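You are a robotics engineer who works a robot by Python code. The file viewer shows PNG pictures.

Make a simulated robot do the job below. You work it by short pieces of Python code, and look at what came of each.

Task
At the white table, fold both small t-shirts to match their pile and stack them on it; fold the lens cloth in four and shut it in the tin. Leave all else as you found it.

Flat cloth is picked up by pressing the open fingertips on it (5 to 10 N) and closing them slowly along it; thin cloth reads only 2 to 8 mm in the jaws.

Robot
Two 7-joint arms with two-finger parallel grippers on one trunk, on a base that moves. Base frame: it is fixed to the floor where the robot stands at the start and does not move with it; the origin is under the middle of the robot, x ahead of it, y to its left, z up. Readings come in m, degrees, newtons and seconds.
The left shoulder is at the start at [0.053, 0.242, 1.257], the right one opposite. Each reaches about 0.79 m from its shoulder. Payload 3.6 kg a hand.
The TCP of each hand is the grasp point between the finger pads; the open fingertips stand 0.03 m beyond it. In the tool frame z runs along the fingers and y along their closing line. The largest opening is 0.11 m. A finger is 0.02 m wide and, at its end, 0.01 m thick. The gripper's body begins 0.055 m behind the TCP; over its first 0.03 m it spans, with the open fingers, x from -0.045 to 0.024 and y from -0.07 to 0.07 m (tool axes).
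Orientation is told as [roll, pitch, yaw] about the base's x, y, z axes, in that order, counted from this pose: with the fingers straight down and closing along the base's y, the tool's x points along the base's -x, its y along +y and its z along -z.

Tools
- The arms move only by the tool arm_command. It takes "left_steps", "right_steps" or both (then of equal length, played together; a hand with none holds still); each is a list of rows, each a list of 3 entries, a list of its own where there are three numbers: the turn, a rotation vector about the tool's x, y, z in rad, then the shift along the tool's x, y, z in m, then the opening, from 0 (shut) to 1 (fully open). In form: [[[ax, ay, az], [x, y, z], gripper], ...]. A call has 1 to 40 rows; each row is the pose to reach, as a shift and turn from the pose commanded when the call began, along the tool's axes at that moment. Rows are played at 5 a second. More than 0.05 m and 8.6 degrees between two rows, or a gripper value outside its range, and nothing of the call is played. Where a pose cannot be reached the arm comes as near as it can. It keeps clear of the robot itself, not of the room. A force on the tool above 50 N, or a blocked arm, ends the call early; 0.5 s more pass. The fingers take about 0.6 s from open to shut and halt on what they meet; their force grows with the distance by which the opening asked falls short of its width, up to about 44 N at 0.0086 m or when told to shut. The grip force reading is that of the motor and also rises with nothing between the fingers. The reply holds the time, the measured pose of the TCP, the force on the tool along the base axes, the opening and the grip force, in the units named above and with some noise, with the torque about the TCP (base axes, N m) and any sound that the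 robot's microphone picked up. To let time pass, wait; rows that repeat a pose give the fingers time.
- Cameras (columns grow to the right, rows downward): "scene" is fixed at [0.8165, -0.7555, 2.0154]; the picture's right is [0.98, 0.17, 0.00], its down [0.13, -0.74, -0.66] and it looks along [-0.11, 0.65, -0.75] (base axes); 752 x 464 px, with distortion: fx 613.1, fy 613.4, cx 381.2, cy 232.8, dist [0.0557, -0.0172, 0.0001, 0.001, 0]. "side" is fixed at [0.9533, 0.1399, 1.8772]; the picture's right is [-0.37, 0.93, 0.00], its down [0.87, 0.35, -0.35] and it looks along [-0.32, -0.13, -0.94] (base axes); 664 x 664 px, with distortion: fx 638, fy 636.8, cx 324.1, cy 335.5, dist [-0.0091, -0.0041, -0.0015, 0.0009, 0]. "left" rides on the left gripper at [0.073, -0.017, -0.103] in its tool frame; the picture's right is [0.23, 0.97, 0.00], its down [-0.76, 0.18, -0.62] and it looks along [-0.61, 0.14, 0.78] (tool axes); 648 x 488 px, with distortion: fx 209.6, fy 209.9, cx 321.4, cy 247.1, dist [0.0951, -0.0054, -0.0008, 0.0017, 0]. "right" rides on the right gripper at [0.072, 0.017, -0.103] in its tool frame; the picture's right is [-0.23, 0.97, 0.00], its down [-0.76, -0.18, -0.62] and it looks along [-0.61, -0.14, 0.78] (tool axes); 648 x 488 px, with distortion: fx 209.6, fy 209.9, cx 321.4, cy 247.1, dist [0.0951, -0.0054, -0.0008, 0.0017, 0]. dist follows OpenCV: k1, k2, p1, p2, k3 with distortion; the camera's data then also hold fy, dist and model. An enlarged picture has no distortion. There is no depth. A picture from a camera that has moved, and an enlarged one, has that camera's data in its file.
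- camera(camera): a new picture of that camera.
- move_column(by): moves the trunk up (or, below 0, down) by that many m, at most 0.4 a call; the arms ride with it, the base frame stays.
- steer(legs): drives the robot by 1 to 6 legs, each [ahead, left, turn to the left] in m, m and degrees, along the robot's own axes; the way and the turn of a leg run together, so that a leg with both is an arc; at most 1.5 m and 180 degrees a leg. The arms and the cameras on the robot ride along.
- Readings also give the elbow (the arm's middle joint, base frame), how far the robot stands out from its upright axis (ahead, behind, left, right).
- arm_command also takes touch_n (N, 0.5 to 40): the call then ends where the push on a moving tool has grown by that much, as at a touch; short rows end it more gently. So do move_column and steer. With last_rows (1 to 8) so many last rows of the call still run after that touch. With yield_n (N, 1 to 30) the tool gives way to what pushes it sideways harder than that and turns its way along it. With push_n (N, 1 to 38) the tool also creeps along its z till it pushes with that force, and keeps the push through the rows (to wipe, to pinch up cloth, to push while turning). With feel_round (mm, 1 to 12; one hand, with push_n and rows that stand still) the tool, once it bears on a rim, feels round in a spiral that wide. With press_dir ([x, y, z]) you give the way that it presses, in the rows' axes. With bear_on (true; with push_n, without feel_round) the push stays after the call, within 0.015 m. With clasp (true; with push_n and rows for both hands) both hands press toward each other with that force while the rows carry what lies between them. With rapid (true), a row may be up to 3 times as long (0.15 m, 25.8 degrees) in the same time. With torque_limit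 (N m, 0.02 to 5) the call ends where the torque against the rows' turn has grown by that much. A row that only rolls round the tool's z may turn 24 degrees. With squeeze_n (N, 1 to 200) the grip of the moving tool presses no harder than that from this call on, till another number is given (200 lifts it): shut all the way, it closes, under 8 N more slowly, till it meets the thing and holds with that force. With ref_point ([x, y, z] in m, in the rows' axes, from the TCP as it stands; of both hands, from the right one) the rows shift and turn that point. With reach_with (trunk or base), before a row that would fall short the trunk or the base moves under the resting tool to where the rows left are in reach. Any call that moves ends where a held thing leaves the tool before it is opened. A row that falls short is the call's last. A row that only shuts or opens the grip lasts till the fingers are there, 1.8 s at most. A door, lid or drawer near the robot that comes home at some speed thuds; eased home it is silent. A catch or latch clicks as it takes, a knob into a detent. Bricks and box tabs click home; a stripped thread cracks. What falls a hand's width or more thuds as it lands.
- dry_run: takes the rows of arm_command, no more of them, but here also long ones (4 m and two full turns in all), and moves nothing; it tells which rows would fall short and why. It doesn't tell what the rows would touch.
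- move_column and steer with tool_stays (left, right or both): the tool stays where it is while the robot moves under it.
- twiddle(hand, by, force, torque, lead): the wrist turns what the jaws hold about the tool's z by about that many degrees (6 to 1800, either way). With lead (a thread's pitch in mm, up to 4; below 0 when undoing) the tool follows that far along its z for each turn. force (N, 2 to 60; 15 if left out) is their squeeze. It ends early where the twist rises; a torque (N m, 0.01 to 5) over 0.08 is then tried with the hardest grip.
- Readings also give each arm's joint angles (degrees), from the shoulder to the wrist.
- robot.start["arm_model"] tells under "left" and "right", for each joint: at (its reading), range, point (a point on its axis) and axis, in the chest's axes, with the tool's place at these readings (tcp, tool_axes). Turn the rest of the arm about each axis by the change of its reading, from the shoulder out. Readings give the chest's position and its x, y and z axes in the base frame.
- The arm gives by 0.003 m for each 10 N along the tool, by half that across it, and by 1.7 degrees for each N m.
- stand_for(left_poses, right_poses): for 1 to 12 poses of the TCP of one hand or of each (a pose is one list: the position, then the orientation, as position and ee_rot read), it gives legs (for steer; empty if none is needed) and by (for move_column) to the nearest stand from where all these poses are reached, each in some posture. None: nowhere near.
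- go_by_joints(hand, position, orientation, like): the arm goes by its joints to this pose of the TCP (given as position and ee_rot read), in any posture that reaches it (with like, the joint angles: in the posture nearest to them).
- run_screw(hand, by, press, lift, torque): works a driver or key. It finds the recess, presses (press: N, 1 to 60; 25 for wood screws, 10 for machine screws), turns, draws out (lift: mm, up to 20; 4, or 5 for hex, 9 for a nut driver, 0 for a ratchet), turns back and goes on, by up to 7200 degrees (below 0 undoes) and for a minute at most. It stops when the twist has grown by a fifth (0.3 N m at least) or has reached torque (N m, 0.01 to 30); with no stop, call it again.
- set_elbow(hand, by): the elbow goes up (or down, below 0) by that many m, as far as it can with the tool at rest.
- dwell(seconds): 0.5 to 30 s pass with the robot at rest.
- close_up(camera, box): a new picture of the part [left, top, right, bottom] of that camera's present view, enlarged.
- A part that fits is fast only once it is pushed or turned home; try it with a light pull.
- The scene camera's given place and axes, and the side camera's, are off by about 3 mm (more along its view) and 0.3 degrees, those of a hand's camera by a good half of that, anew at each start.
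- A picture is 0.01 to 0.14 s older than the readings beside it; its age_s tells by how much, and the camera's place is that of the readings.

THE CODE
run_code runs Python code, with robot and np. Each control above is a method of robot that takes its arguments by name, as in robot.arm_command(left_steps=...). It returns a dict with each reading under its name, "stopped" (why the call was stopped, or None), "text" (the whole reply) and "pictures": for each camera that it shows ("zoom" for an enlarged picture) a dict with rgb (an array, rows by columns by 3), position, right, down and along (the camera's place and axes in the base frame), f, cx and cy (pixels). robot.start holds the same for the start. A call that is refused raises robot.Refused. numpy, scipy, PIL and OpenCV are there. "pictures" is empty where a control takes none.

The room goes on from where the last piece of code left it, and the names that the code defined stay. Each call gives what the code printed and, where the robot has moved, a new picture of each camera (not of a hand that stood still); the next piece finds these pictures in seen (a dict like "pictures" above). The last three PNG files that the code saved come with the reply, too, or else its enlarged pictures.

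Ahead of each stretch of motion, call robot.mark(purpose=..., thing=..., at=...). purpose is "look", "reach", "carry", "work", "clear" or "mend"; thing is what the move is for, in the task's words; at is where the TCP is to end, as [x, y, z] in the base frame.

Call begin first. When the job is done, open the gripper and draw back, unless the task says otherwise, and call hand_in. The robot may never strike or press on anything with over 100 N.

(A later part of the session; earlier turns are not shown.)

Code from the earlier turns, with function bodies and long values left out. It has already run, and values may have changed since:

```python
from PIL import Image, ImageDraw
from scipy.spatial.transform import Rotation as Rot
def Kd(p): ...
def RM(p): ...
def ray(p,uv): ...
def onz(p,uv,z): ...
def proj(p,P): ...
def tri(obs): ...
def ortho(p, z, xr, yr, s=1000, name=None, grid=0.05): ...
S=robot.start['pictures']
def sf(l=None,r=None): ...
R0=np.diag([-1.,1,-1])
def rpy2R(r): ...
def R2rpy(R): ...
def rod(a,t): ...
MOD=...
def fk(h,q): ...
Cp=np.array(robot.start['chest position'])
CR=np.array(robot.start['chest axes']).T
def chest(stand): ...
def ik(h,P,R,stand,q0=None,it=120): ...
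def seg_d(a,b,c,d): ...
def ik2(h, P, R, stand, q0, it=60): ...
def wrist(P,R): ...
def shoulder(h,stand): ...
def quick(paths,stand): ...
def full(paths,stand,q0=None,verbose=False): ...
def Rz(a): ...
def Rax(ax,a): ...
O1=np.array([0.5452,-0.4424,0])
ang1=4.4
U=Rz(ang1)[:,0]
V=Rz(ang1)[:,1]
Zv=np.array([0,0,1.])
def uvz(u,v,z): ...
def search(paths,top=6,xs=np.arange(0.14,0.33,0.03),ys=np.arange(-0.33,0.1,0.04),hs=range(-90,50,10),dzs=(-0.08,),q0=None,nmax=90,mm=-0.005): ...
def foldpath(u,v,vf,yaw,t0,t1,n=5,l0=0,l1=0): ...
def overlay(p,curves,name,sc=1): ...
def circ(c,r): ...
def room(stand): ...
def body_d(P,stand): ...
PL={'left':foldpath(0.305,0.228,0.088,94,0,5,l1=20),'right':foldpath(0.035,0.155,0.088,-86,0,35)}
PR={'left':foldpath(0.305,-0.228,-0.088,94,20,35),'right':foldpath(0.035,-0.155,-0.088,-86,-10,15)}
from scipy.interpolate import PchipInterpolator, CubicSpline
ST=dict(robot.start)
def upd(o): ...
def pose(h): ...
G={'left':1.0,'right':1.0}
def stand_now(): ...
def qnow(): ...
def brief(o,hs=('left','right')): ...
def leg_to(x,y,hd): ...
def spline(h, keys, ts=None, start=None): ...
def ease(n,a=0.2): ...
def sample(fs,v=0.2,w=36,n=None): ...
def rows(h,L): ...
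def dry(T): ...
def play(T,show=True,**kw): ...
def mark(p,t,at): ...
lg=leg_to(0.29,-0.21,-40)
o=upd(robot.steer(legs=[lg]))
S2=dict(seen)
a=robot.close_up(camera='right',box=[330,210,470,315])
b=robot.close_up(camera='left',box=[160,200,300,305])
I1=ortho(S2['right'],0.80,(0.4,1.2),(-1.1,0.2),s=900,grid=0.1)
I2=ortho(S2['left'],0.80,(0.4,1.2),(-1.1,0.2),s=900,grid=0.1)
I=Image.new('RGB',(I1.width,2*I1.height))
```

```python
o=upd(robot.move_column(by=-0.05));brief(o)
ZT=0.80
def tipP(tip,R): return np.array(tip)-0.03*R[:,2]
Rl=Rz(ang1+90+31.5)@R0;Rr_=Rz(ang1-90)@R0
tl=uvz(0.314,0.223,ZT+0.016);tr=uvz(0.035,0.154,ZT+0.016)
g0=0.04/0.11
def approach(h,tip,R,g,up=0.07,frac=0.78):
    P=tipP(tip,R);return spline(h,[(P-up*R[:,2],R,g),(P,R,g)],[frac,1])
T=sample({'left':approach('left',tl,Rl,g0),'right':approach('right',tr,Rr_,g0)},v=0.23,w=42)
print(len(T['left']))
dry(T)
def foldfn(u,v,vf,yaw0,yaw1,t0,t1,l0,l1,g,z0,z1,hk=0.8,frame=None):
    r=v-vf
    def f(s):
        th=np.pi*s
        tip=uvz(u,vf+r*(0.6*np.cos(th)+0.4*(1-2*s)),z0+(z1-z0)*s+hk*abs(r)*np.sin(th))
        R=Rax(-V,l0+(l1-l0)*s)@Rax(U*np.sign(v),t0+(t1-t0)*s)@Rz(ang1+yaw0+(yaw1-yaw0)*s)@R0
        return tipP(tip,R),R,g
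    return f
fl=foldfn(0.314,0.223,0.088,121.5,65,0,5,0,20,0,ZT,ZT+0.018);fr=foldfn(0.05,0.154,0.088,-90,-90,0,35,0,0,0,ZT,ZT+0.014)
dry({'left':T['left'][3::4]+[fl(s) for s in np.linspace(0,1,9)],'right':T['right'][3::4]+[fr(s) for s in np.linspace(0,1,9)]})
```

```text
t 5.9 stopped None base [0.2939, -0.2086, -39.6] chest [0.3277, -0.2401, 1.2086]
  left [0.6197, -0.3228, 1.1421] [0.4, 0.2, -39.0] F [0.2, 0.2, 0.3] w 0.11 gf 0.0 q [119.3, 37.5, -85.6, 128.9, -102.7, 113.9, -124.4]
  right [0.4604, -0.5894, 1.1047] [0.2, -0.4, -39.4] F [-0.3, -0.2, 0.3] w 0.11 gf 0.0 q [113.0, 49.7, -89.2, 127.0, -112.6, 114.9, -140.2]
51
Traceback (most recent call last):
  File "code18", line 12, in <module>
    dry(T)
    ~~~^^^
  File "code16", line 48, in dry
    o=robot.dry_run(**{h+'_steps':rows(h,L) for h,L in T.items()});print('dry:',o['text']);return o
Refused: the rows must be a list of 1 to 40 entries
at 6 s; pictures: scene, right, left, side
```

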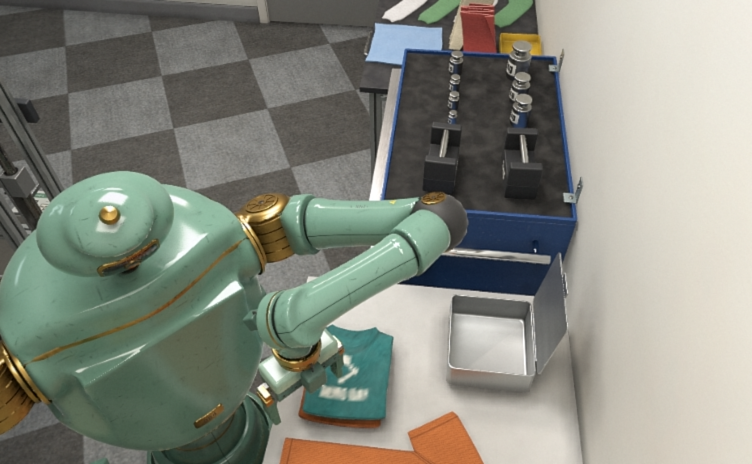

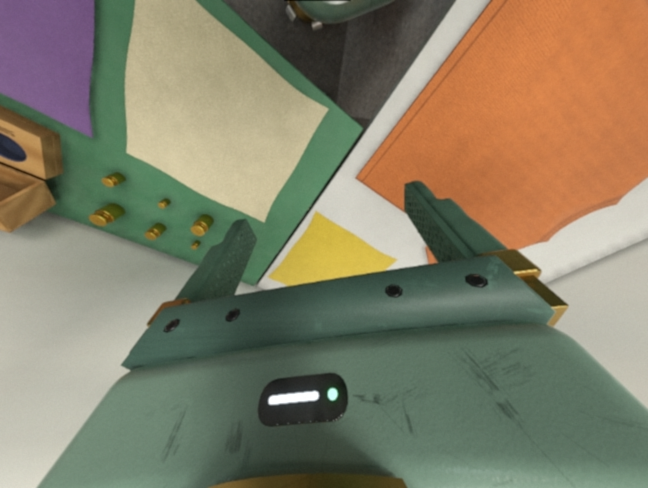

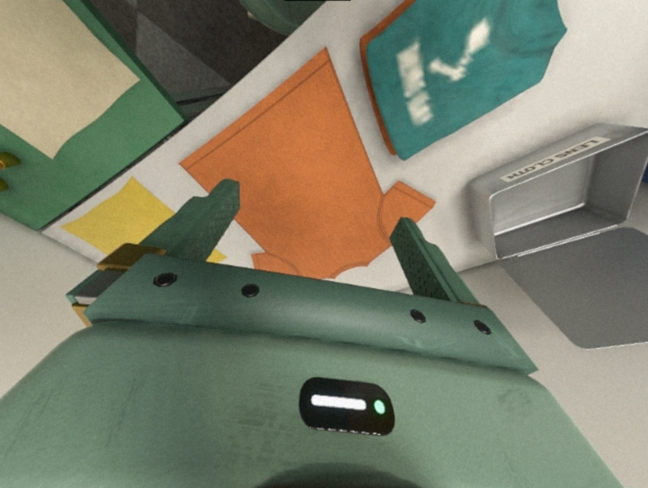

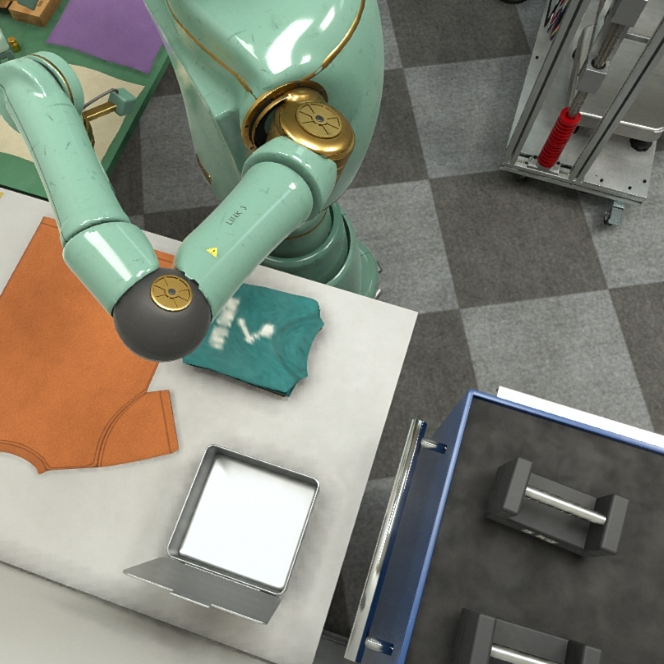

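```python
print(ST['chest axes'],ST['trunk travel left (down, up)'])
def sample(fs,v=0.2,w=38,a=0.15,nmin=2):
    ss=np.linspace(0,1,241);D=np.zeros(240)
    for h,f in fs.items():
        L=[f(s) for s in ss]
        d=[max(np.linalg.norm(x[0]-y[0])/(v/5),Rot.from_matrix(x[1].T@y[1]).magnitude()/np.radians(w/5),abs(x[2]-y[2])/0.25) for x,y in zip(L,L[1:])]
        D=np.maximum(D,d)
    D=np.maximum(D,1e-6);C=np.r_[0,np.cumsum(D)];n=max(nmin,int(np.ceil(C[-1])))
    while np.diff(np.r_[0,ease(n,a)]).max()*C[-1]>1.0:n+=1
    s=np.interp(ease(n,a)*C[-1],C,ss)
    return {h:[f(x) for x in s] for h,f in fs.items()}
def thin(L,n): 
    i=np.unique(np.linspace(0,len(L)-1,min(n,len(L))).round().astype(int));return [L[k] for k in i]
def dry(*Ts):
    hs=list(Ts[0]);k=40//len(Ts)
    TT={h:sum([thin(T[h],k) for T in Ts],[]) for h in hs}
    o=robot.dry_run(**{h+'_steps':rows(h,L) for h,L in TT.items()});print('dry',[len(thin(T[hs[0]],k)) for T in Ts],':',o['text']);return o
def approach(h,tip,R,g,up=0.07,frac=0.78):
    P=tipP(tip,R);return spline(h,[(P-up*R[:,2],R,g),(P,R,g)],[frac,1])
T=sample({'left':approach('left',tl,Rl,g0),'right':approach('right',tr,Rr_,g0)},v=0.22,w=41)
def foldfn(u,v,vf,yaw0,yaw1,t0,t1,l0,l1,g,z0,z1,hk=0.8):
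    r=v-vf
    def f(s):
        th=np.pi*s
        tip=uvz(u,vf+r*(0.6*np.cos(th)+0.4*(1-2*s)),z0+(z1-z0)*s+hk*abs(r)*np.sin(th))
        R=Rax(-V,l0+(l1-l0)*s)@Rax(U*np.sign(v),t0+(t1-t0)*s)@Rz(ang1+yaw0+(yaw1-yaw0)*s)@R0
        return tipP(tip,R),R,g
    return f
fl=foldfn(0.314,0.223,0.088,121.5,65,0,5,0,20,0,ZT,ZT+0.018);fr=foldfn(0.05,0.154,0.088,-90,-90,0,35,0,0,0,ZT,ZT+0.014)
TF=sample({'left':fl,'right':fr},v=0.14)
print(len(T['left']),len(TF['left']),fl(1)[0],R2rpy(fl(1)[1]),fr(1)[0],R2rpy(fr(1)[1]))
dry(T,TF)
print(full({h:[(a,b) for a,b,c in T[h]] for h in T},stand_now(),qnow()))
```

```text
[[0.7659, -0.63, -0.1284], [0.6352, 0.7723, 0.0], [0.0992, -0.0816, 0.9917]] [-0.322, 0.441]
25 15 [ 0.8519 -0.4686  0.8461] [-16.3915 -12.6368  72.1095] [ 0.5947 -0.4338  0.8386] [  0.   35.  -85.6]
dry [20, 15] : every row is in reach
(np.float64(0.0001), np.float64(8.8), np.float64(0.261))
at 6 s; pictures: scene, side
```

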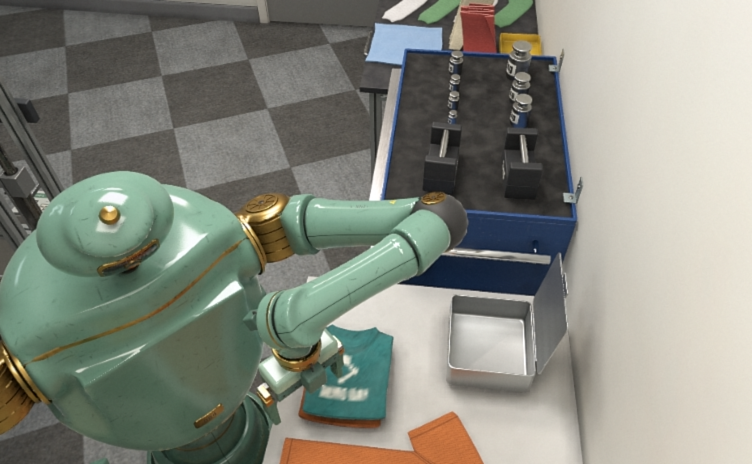

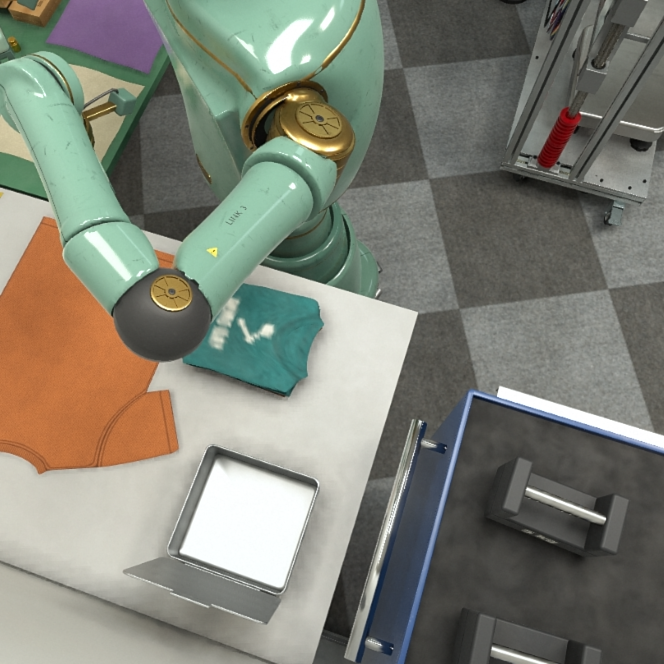

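```python
def chest(stand):
    x,y,hd,dz=stand;Rq=Rz(hd)
    return Rq@(Cp+[-0.26*dz,0,dz])+[x,y,0],Rq@Rax([0,1,0],-43*dz)@CR
mark('reach','orange t-shirt, left sleeve and hem',tipP(tl,Rl))
o=play(T)
```

```text
t 11.9 stopped None base [0.2939, -0.2086, -39.6] chest [0.3284, -0.2404, 1.2083]
  left [0.8426, -0.1961, 0.8465] [-0.1, 0.0, 125.8] F [0.0, -0.6, 0.0] w 0.04 gf 0.0 q [72.6, 67.6, -91.3, 106.6, -130.6, 82.8, 3.6]
  right [0.5685, -0.2852, 0.8456] [-0.1, 0.3, -85.5] F [-0.1, 0.0, 0.2] w 0.04 gf 0.0 q [75.1, -10.7, -105.2, 96.6, -143.3, 99.0, -52.4]
  > left joints allow a turn about the tool's z of: [180.0, -190.0]
  > right joints allow a turn about the tool's z of: [240.0, -140.0]
at 12 s; pictures: scene, right, left, side
```

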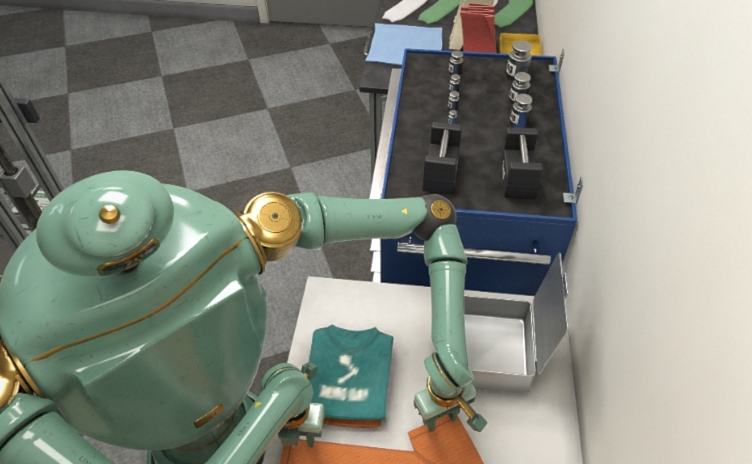

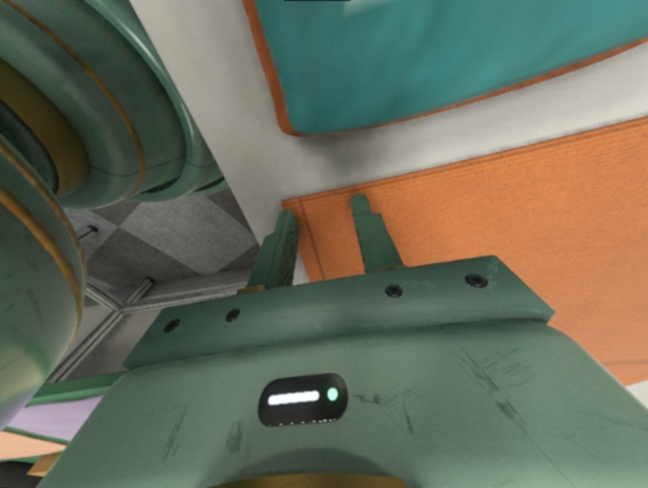

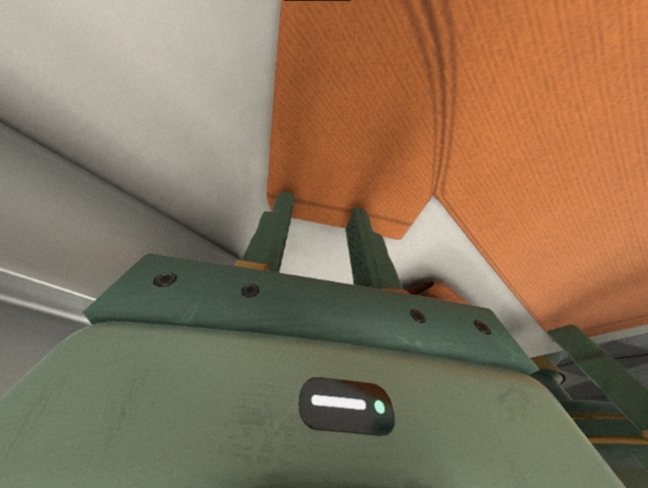

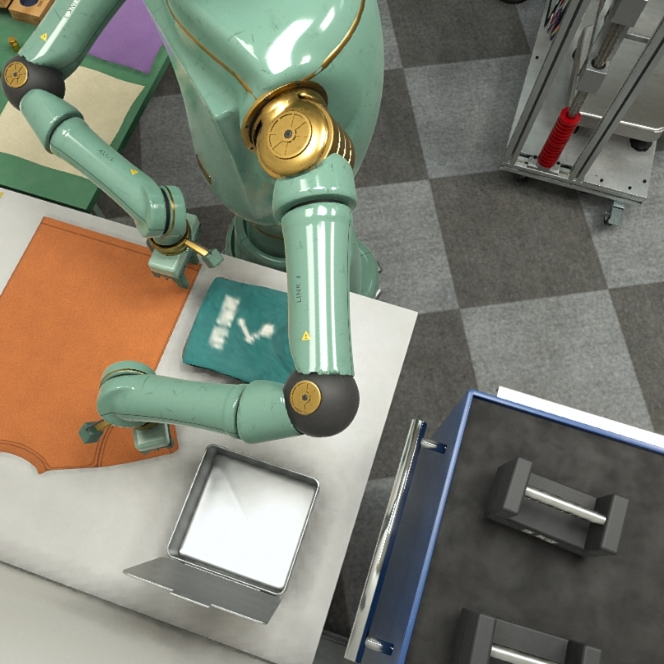

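```python
def foot(h,z,w=None,P=None,R=None):
    P0,Rr=pose(h);P=P0 if P is None else P;R=Rr if R is None else R;w=w if w is not None else ST[h+'_grip_width'];out=[]
    for s in(1,-1):
        c=np.array([P+R@[x,s*y,0.03] for x,y in[(-.01,w/2),(.01,w/2),(.01,w/2+.01),(-.01,w/2+.01),(-.01,w/2)]]);out.append((c.copy(),'cyan'));c=c+np.outer((z-c[:,2])/R[2,2],R[:,2]);out.append((c,'blue'))
    return out
for h in('left','right'):
    z=robot.close_up(camera=h,box=[230,140,430,290])['pictures']['zoom'];overlay(z,foot(h,0.802),h+'.png')
```

```text
at 12 s; pictures: left.png, right.png
```

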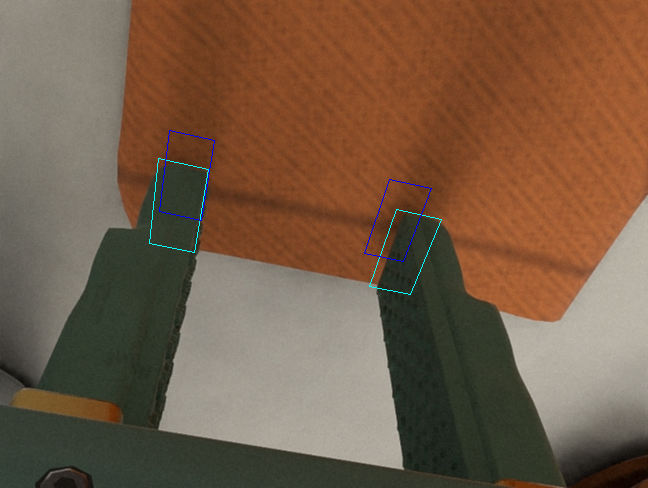

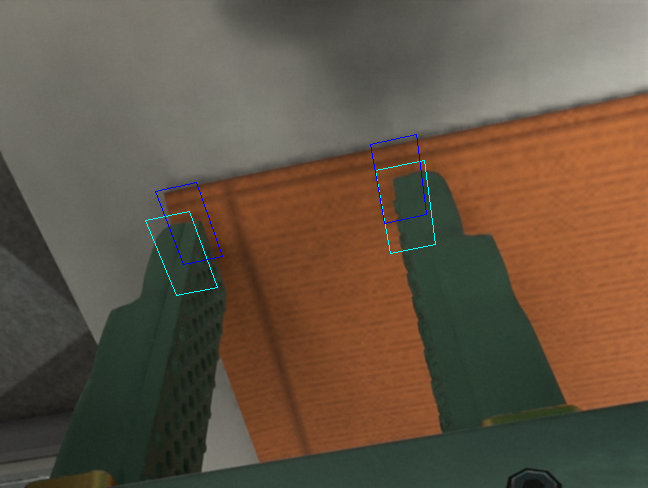

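```python
def press(hs,n=6,F=7,**kw):
    o=upd(robot.arm_command(**{h+'_steps':[[[0,0,0],[0,0,0],round(G[h],4)]]*n for h in hs},push_n=F,**kw));brief(o,hs);return o
def close(hs,shift={},F=7,step=0.005,hold=2,**kw):
    n=int(np.ceil(max(G[h] for h in hs)*0.11/step-1e-6));a={}
    for h in hs:
        P,R=pose(h);d=R.T@np.array(shift.get(h,np.zeros(3)),float)
        a[h+'_steps']=[[[0,0,0],(d*min(1,i/n)).round(5).tolist(),round(G[h]*max(0,1-i/n),4)] for i in range(1,n+1+hold)]
    o=upd(robot.arm_command(**a,push_n=F,**kw))
    for h in hs:G[h]=0.0
    brief(o,hs);return o
B=('left','right')
mark('work','pinch the orange t-shirt at cuff and hem',tipP(uvz(0.314,0.223,ZT),Rl))
o=press(B,6)
ok=all(o[h+'_ft_force'][2]>4 for h in B)
if ok: o=close(B,{'right':0.015*U})
for h in B: robot.close_up(camera=h,box=[180,90,480,315])
```

```text
t 13.4 stopped None base [0.2939, -0.2086, -39.6] chest [0.328, -0.2401, 1.2084]
  left [0.8426, -0.1967, 0.8356] [-0.1, 0.1, 125.8] F [1.0, 0.1, 8.1] w 0.04 gf 0.1 q [71.2, 66.7, -91.4, 105.2, -130.8, 81.0, 4.1]
  right [0.5683, -0.2856, 0.833] [-0.1, 0.3, -85.5] F [-0.1, 0.2, 1.1] w 0.04 gf 0.1 q [73.8, -10.7, -106.3, 95.2, -143.9, 97.5, -52.5]
  > left joints allow a turn about the tool's z of: [180.0, -190.0]
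  > right joints allow a turn about the tool's z of: [240.0, -140.0]
at 13 s; pictures: scene, right, left, side, 041_zoom.png, 042_zoom.png
```

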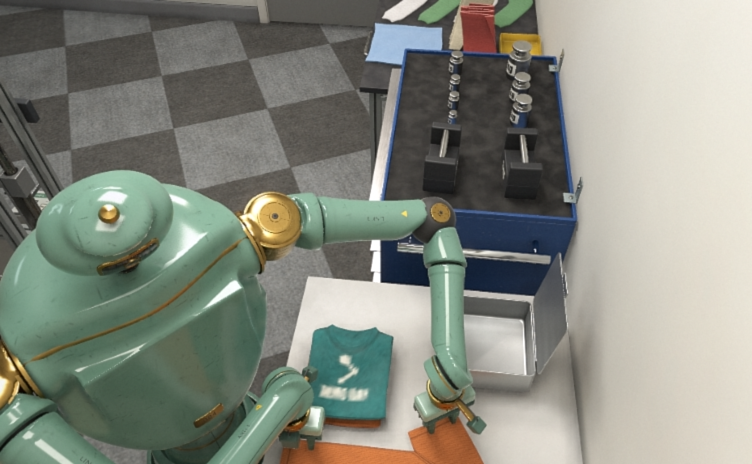

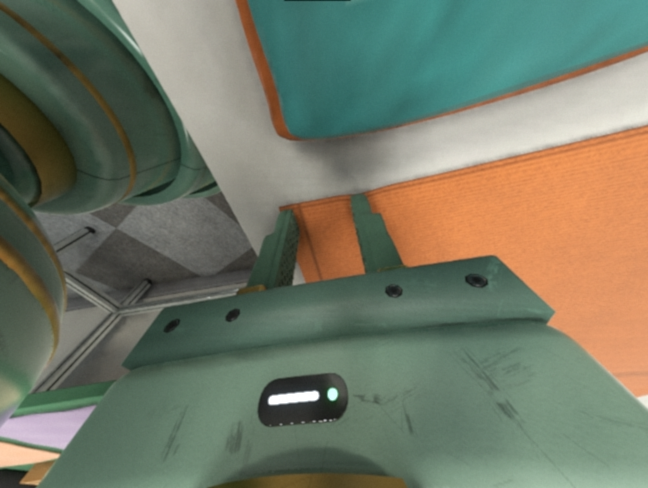

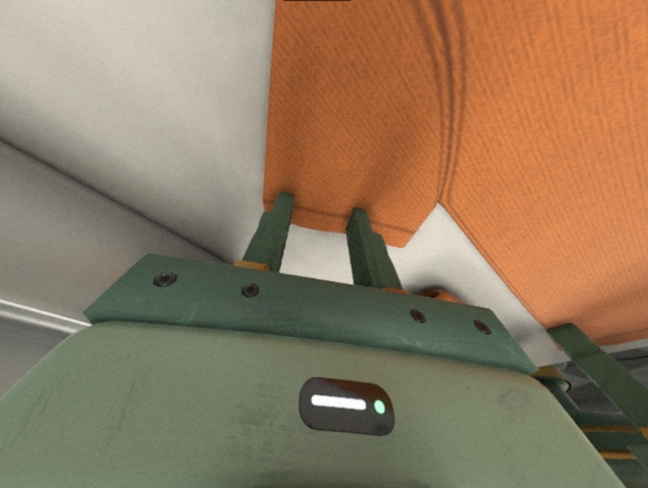

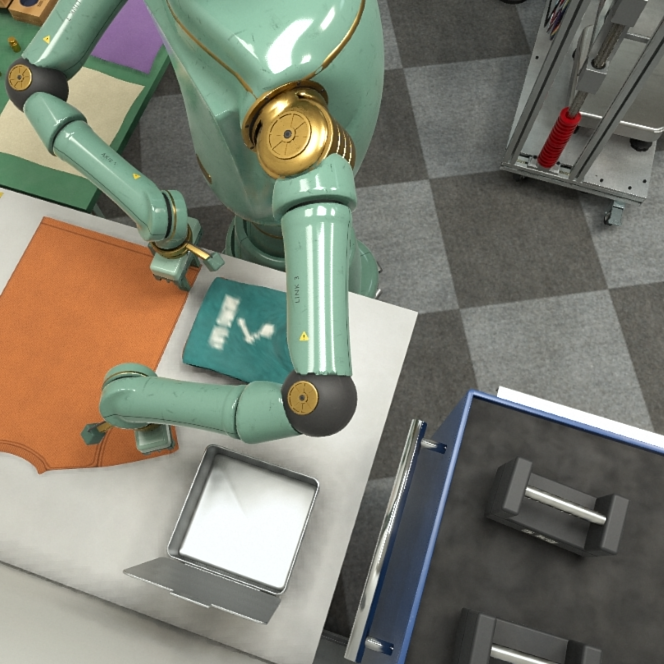

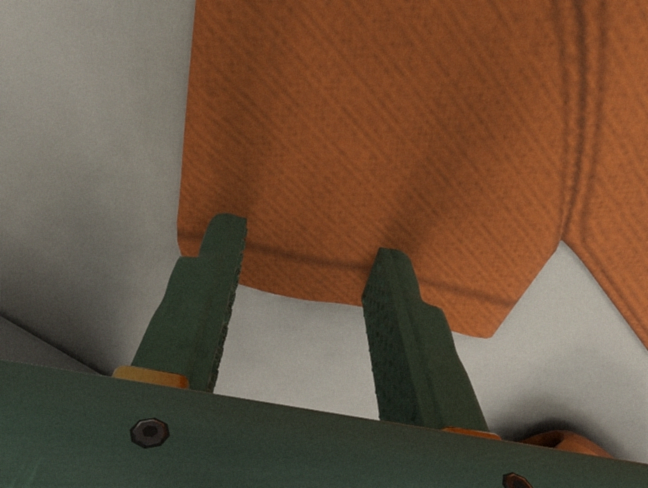

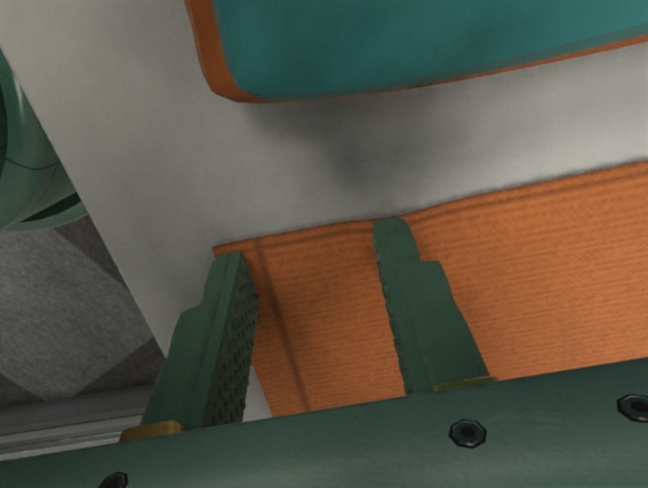

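```python
def close(hs,shift={},F=7,step=0.005,hold=2,pre=0,**kw):
    n=int(np.ceil(max(G[h] for h in hs)*0.11/step-1e-6));a={}
    for h in hs:
        P,R=pose(h);d=R.T@np.array(shift.get(h,np.zeros(3)),float)
        a[h+'_steps']=[[[0,0,0],(d*np.clip(i/n,0,1)).round(5).tolist(),round(G[h]*float(np.clip(1-i/n,0,1)),4)] for i in range(1-pre,n+1+hold)]
    o=upd(robot.arm_command(**a,push_n=F,**kw))
    for h in hs:G[h]=0.0
    brief(o,hs);return o
o=close(B,{'right':0.015*U},pre=3)
for h in B: robot.close_up(camera=h,box=[180,90,480,315])
```

```text
t 16.5 stopped None base [0.2939, -0.2086, -39.6] chest [0.3277, -0.2402, 1.2083]
  left [0.8425, -0.1968, 0.8359] [0.0, 0.2, 125.7] F [-0.7, -1.1, 5.4] w 0.0031 gf 43.6 q [71.1, 66.8, -91.3, 105.3, -130.7, 80.9, 3.9]
  right [0.5832, -0.2839, 0.8322] [-0.1, 0.2, -85.5] F [-1.4, 0.1, 6.5] w 0.0031 gf 44.0 q [73.9, -12.3, -105.8, 91.2, -142.6, 96.7, -54.7]
  > left joints allow a turn about the tool's z of: [180.0, -190.0]
  > right joints allow a turn about the tool's z of: [240.0, -130.0]
at 17 s; pictures: scene, right, left, side, 045_zoom.png, 046_zoom.png
```

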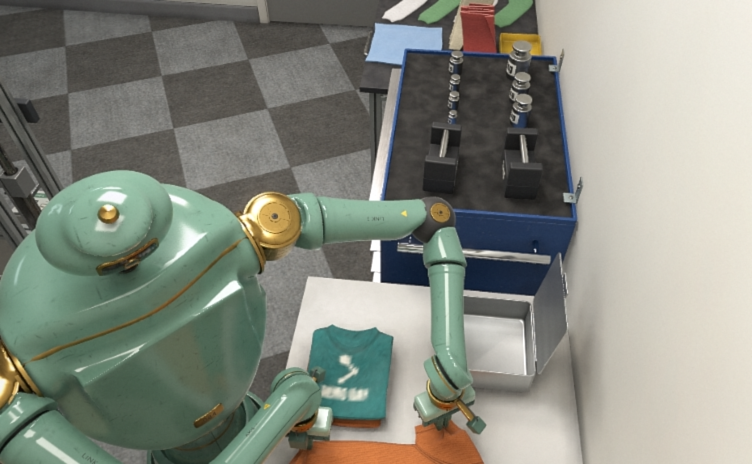

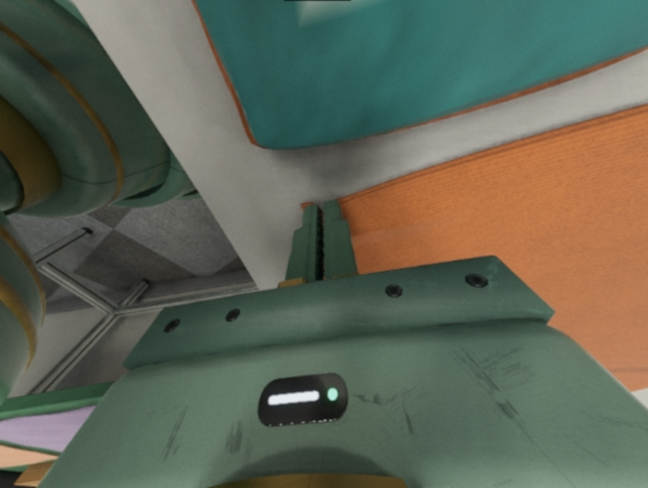

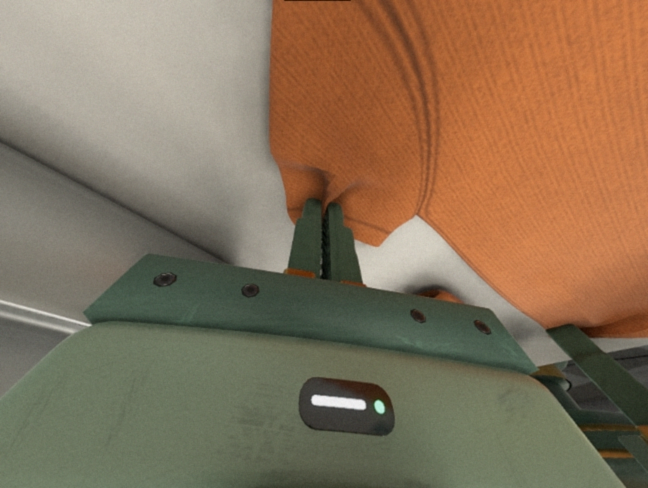

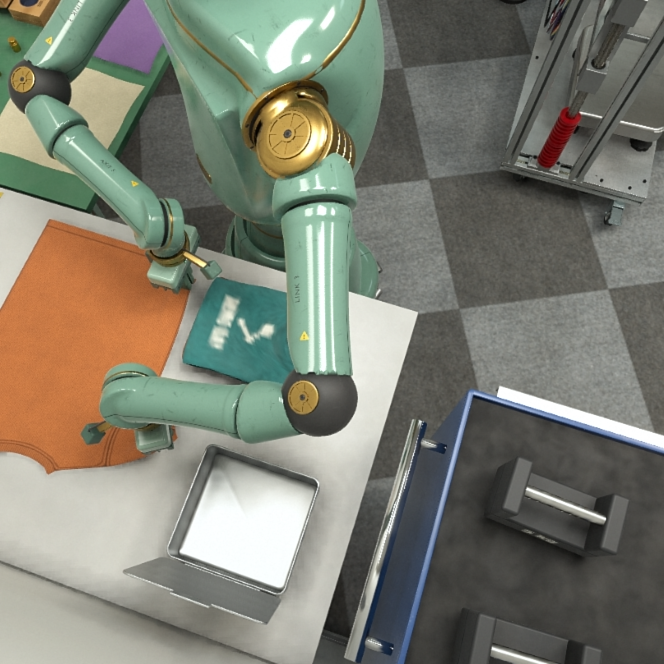

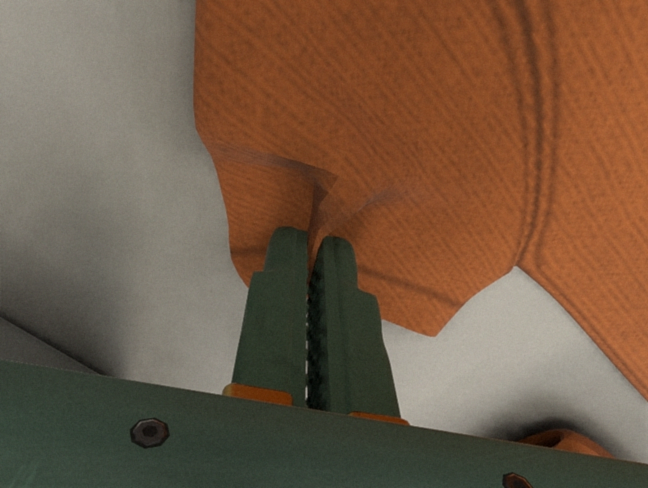

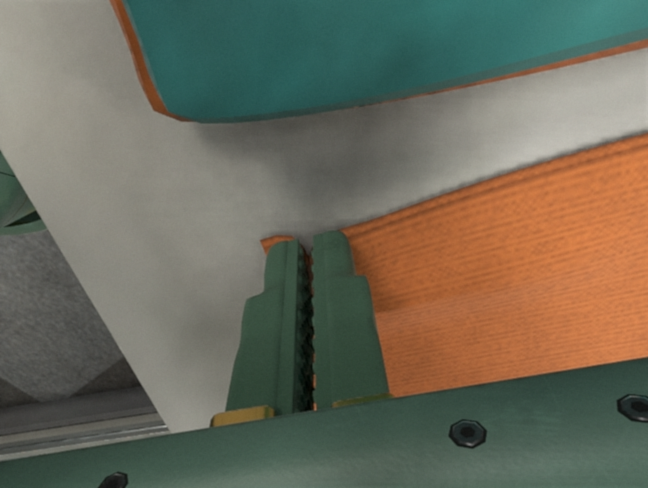

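```python
def touv(P): d=np.array(P)-O1;return np.array([d@U,d@V]).round(4)
print(touv(onz(seen['side'],(49,220),0.80)),touv(onz(S['side'],(44,217),0.80)),touv(onz(seen['side'],(48,474),0.80)),touv(onz(S['side'],(40,474),0.80)))
def arcfn(h,tip1,R1,hh,g=0.0,skew=1.0):
    P0,Rr=pose(h);tip0=P0+0.03*Rr[:,2];rv=Rot.from_matrix(R1@Rr.T).as_rotvec();tip1=np.array(tip1,float)
    def f(s):
        th=np.pi*s;a=0.5-0.5*(0.6*np.cos(th)+0.4*(1-2*s))
        tip=tip0+(tip1-tip0)*a+Zv*hh*np.sin(np.pi*s**skew)
        R=Rot.from_rotvec(rv*s).as_matrix()@Rr
        return tipP(tip,R),R,g
    return f
R1l=Rax(-V,18)@Rax(U,10)@Rz(ang1+68)@R0;R1r=Rax(U,35)@Rz(ang1-90)@R0
fl=arcfn('left',uvz(0.318,-0.012,0.822),R1l,0.095);fr=arcfn('right',uvz(0.052,0.048,0.817),R1r,0.04)
TF=sample({'left':fl,'right':fr},v=0.11);print(len(TF['left']))
d=dry(TF)
if 'every row' in d['text']:
    mark('work','fold the left side of the orange t-shirt in',fl(1)[0])
    o=play(TF)
```

```text
[ 0.002  -0.1523] [-0.0011 -0.1646] [0.4447 0.0625] [0.4488 0.0497]
17
dry [17] : every row is in reach
t 20.3 stopped None base [0.2939, -0.2086, -39.6] chest [0.3284, -0.2407, 1.2084]
  left [0.8545, -0.4357, 0.8462] [-13.2, -15.8, 76.1] F [-0.2, 0.0, 0.9] w 0.0031 gf 44.1 q [85.2, 16.5, -105.5, 64.1, -138.9, 96.4, -41.2]
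  right [0.5947, -0.4082, 0.8396] [0.1, 34.9, -85.7] F [0.4, 0.4, 1.3] w 0.0031 gf 44.3 q [64.8, 16.8, -86.3, 88.9, -111.7, 80.8, -92.0]
  > left joints allow a turn about the tool's z of: [140.0, -220.0]
  > right joints allow a turn about the tool's z of: [290.0, -80.0]
at 20 s; pictures: scene, right, left, side
```

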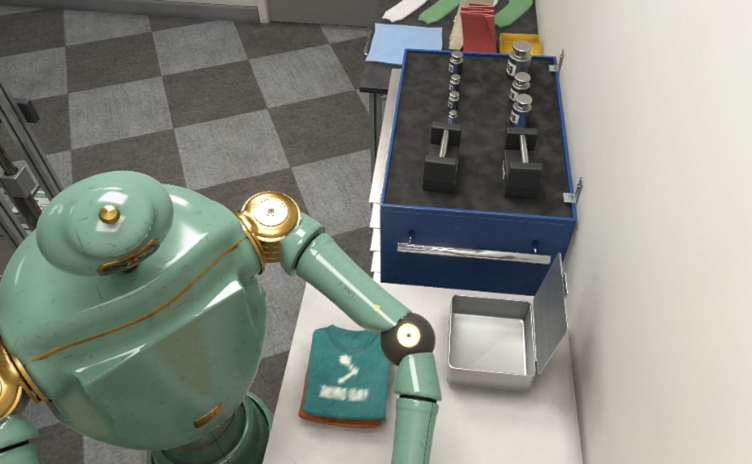

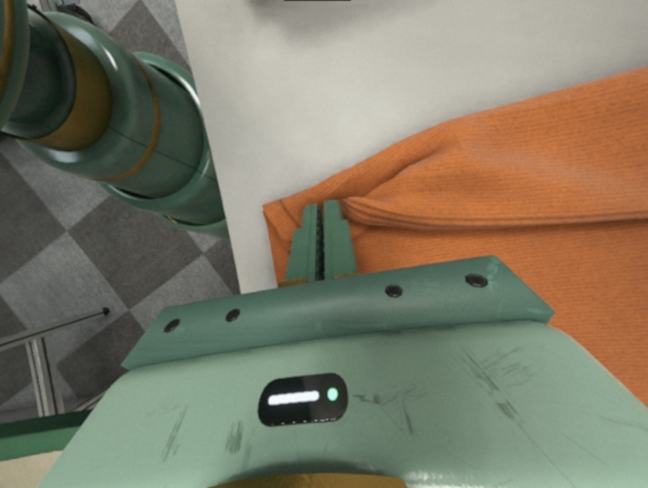

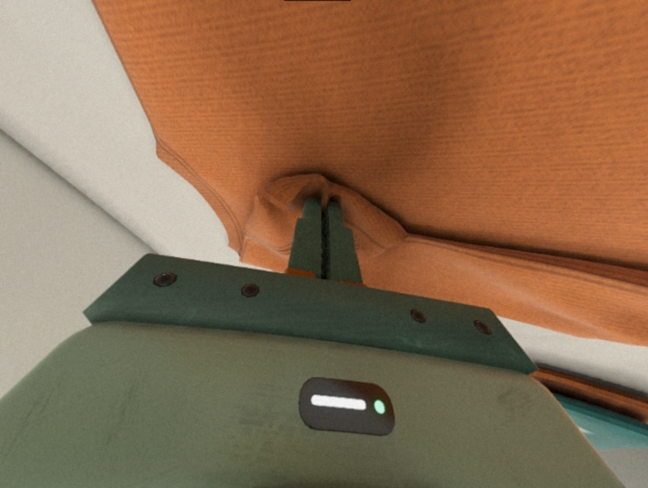

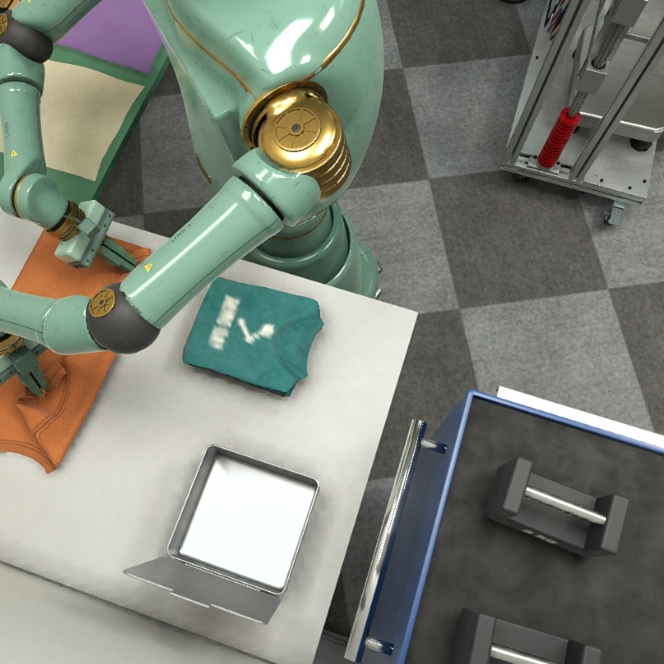

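```python
def uvline(pts,z=0.805):
    out=[]
    for a,b in zip(pts,pts[1:]):
        for t in np.linspace(0,1,12): out.append(uvz(a[0]+(b[0]-a[0])*t,a[1]+(b[1]-a[1])*t,z))
    return np.array(out)
ln=[(uvline([(0,0.099),(0.45,0.099)]),'blue')]
z=robot.close_up(camera='side',box=[0,210,280,490])['pictures']['zoom'];overlay(z,ln,'a.png')
overlay(seen['right'],ln,'b.png',2);overlay(seen['left'],ln,'c.png',2)
```

```text
at 20 s; pictures: a.png, b.png, c.png
```

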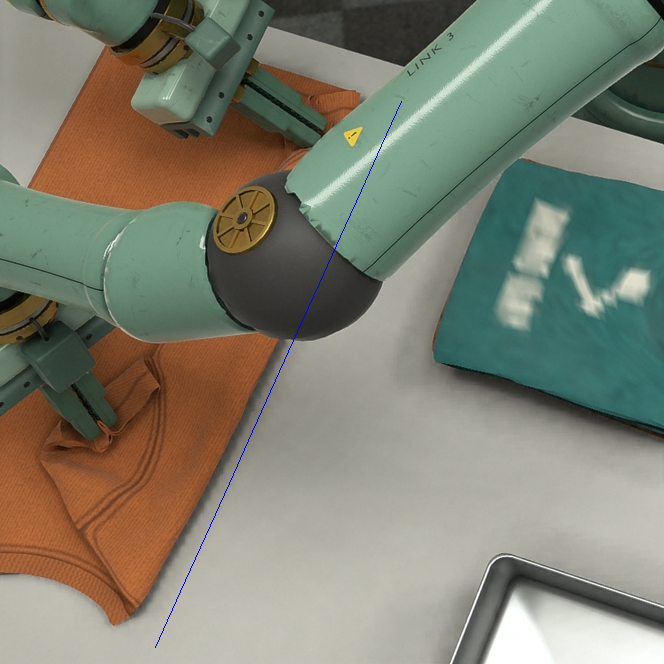

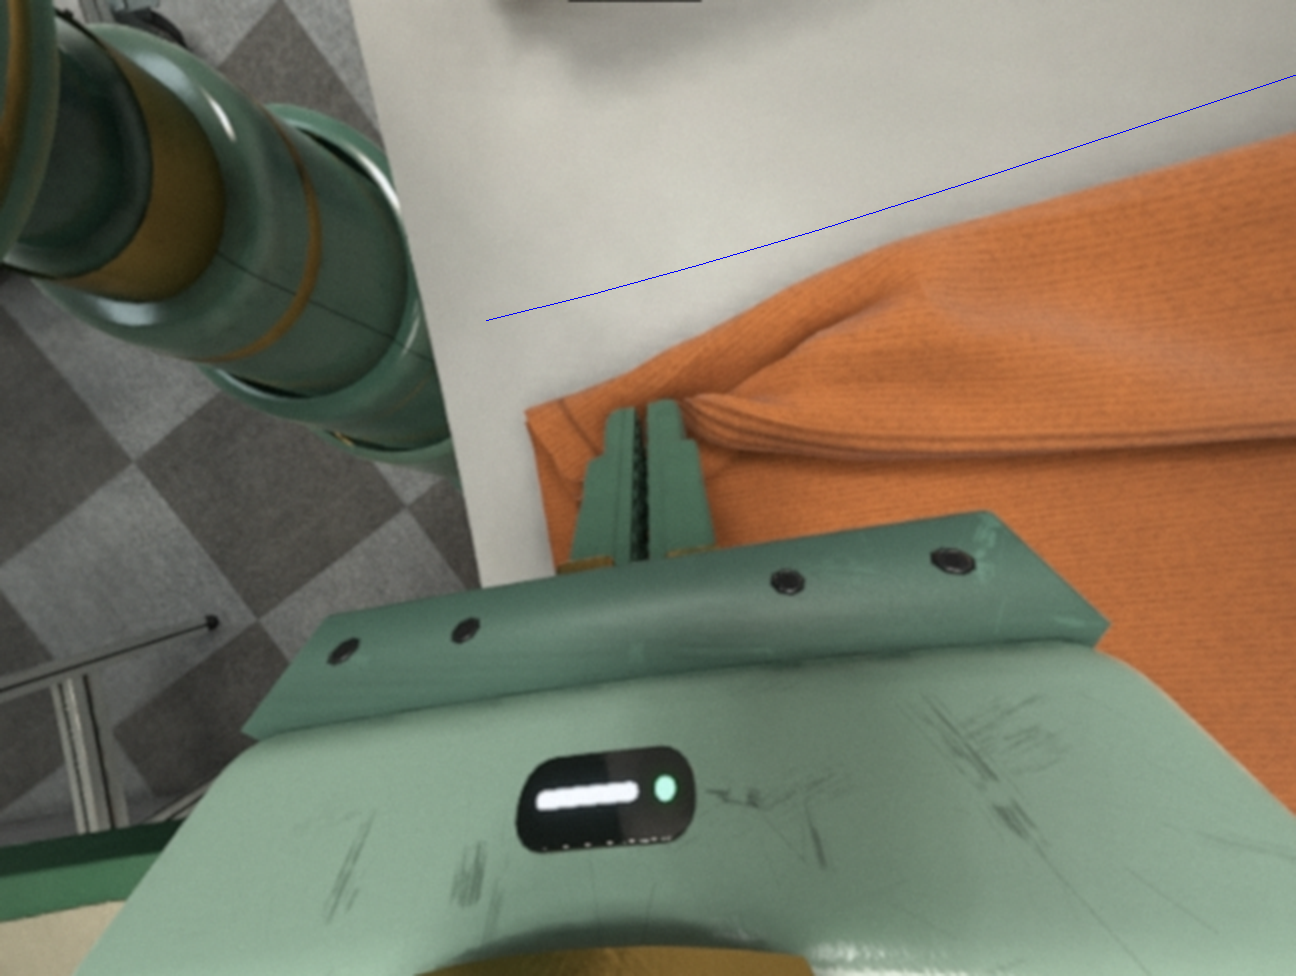

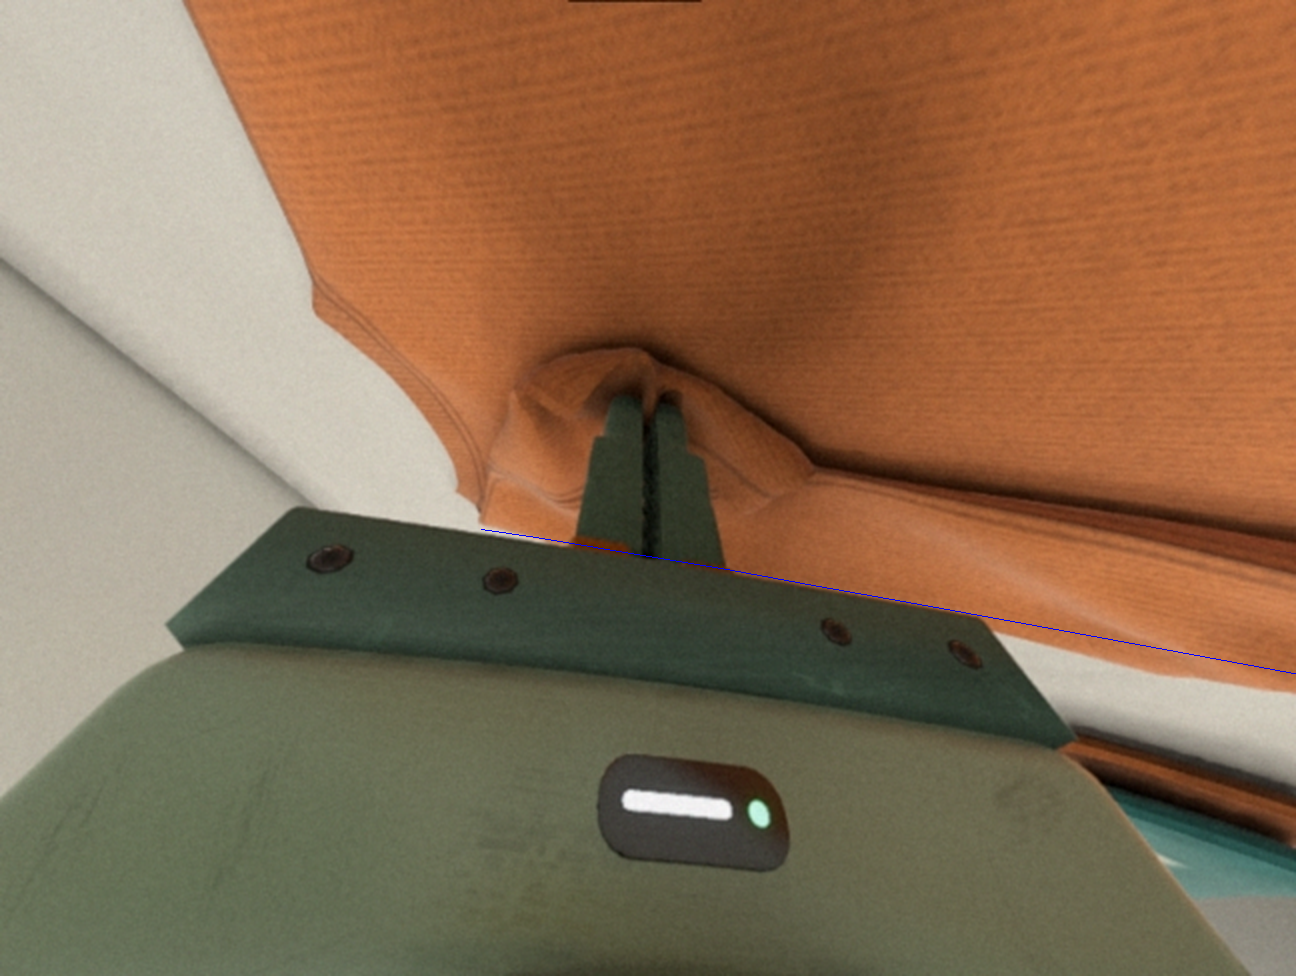

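```python
Pl,Rl_=pose('left');Pr,Rr_=pose('right')
Pl1=Pl+0.016*V-0.003*Zv;Pr1=Pr+0.026*V-0.002*Zv-0.003*U
T=sample({'left':spline('left',[(Pl1,Rl_,0)]),'right':spline('right',[(Pr1,Rr_,0)])},v=0.05)
mark('work','fold the left side of the orange t-shirt in',Pl1)
o=play(T,show=False)
def release(hs,g=0.33,up=0.09,n_open=3,to=None,v=0.16):
    T={}
    fs={}
    for h in hs:
        P,R=pose(h);T[h]=[(P,R,g*(i+1)/n_open) for i in range(n_open)]
        G[h]=g
        keys=[(P-0.035*R[:,2]+0.005*Zv,R,g)]+(to[h] if to and h in to else [(P+up*Zv,R,g)])
        fs[h]=spline(h,keys,np.linspace(0.3,1,len(keys)));G[h]=0
    T2=sample(fs,v=v)
    return {h:T[h]+T2[h] for h in hs}
T=release(B,g=0.36,to={'left':[(uvz(0.30,-0.03,0.97),Rz(ang1+68)@R0,0.36)],'right':[(uvz(0.04,-0.03,0.95),Rax(U,10)@Rz(ang1-90)@R0,0.36)]})
d=dry(T)
mark('clear','orange t-shirt',T['left'][-1][0])
o=play(T)
z=robot.close_up(camera='side',box=[0,210,280,490])['pictures']['zoom'];overlay(z,ln,'a.png')
```

```text
dry [9] : every row is in reach
t 29.8 stopped None base [0.2939, -0.2086, -39.6] chest [0.3284, -0.2405, 1.2091]
  left [0.8455, -0.4487, 0.9685] [-0.2, -0.1, 72.3] F [-0.1, -0.4, 0.1] w 0.0398 gf 0.1 q [94.6, 26.3, -94.5, 72.3, -122.0, 100.8, -53.2]
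  right [0.5878, -0.4698, 0.9491] [-0.2, 10.2, -85.7] F [0.0, 0.0, 0.3] w 0.04 gf 0.1 q [86.8, 20.0, -90.9, 105.1, -122.8, 98.0, -79.0]
  > left joints allow a turn about the tool's z of: [120.0, -240.0]
  > right joints allow a turn about the tool's z of: [270.0, -100.0]
at 30 s; pictures: scene, right, left, side, a.png
```

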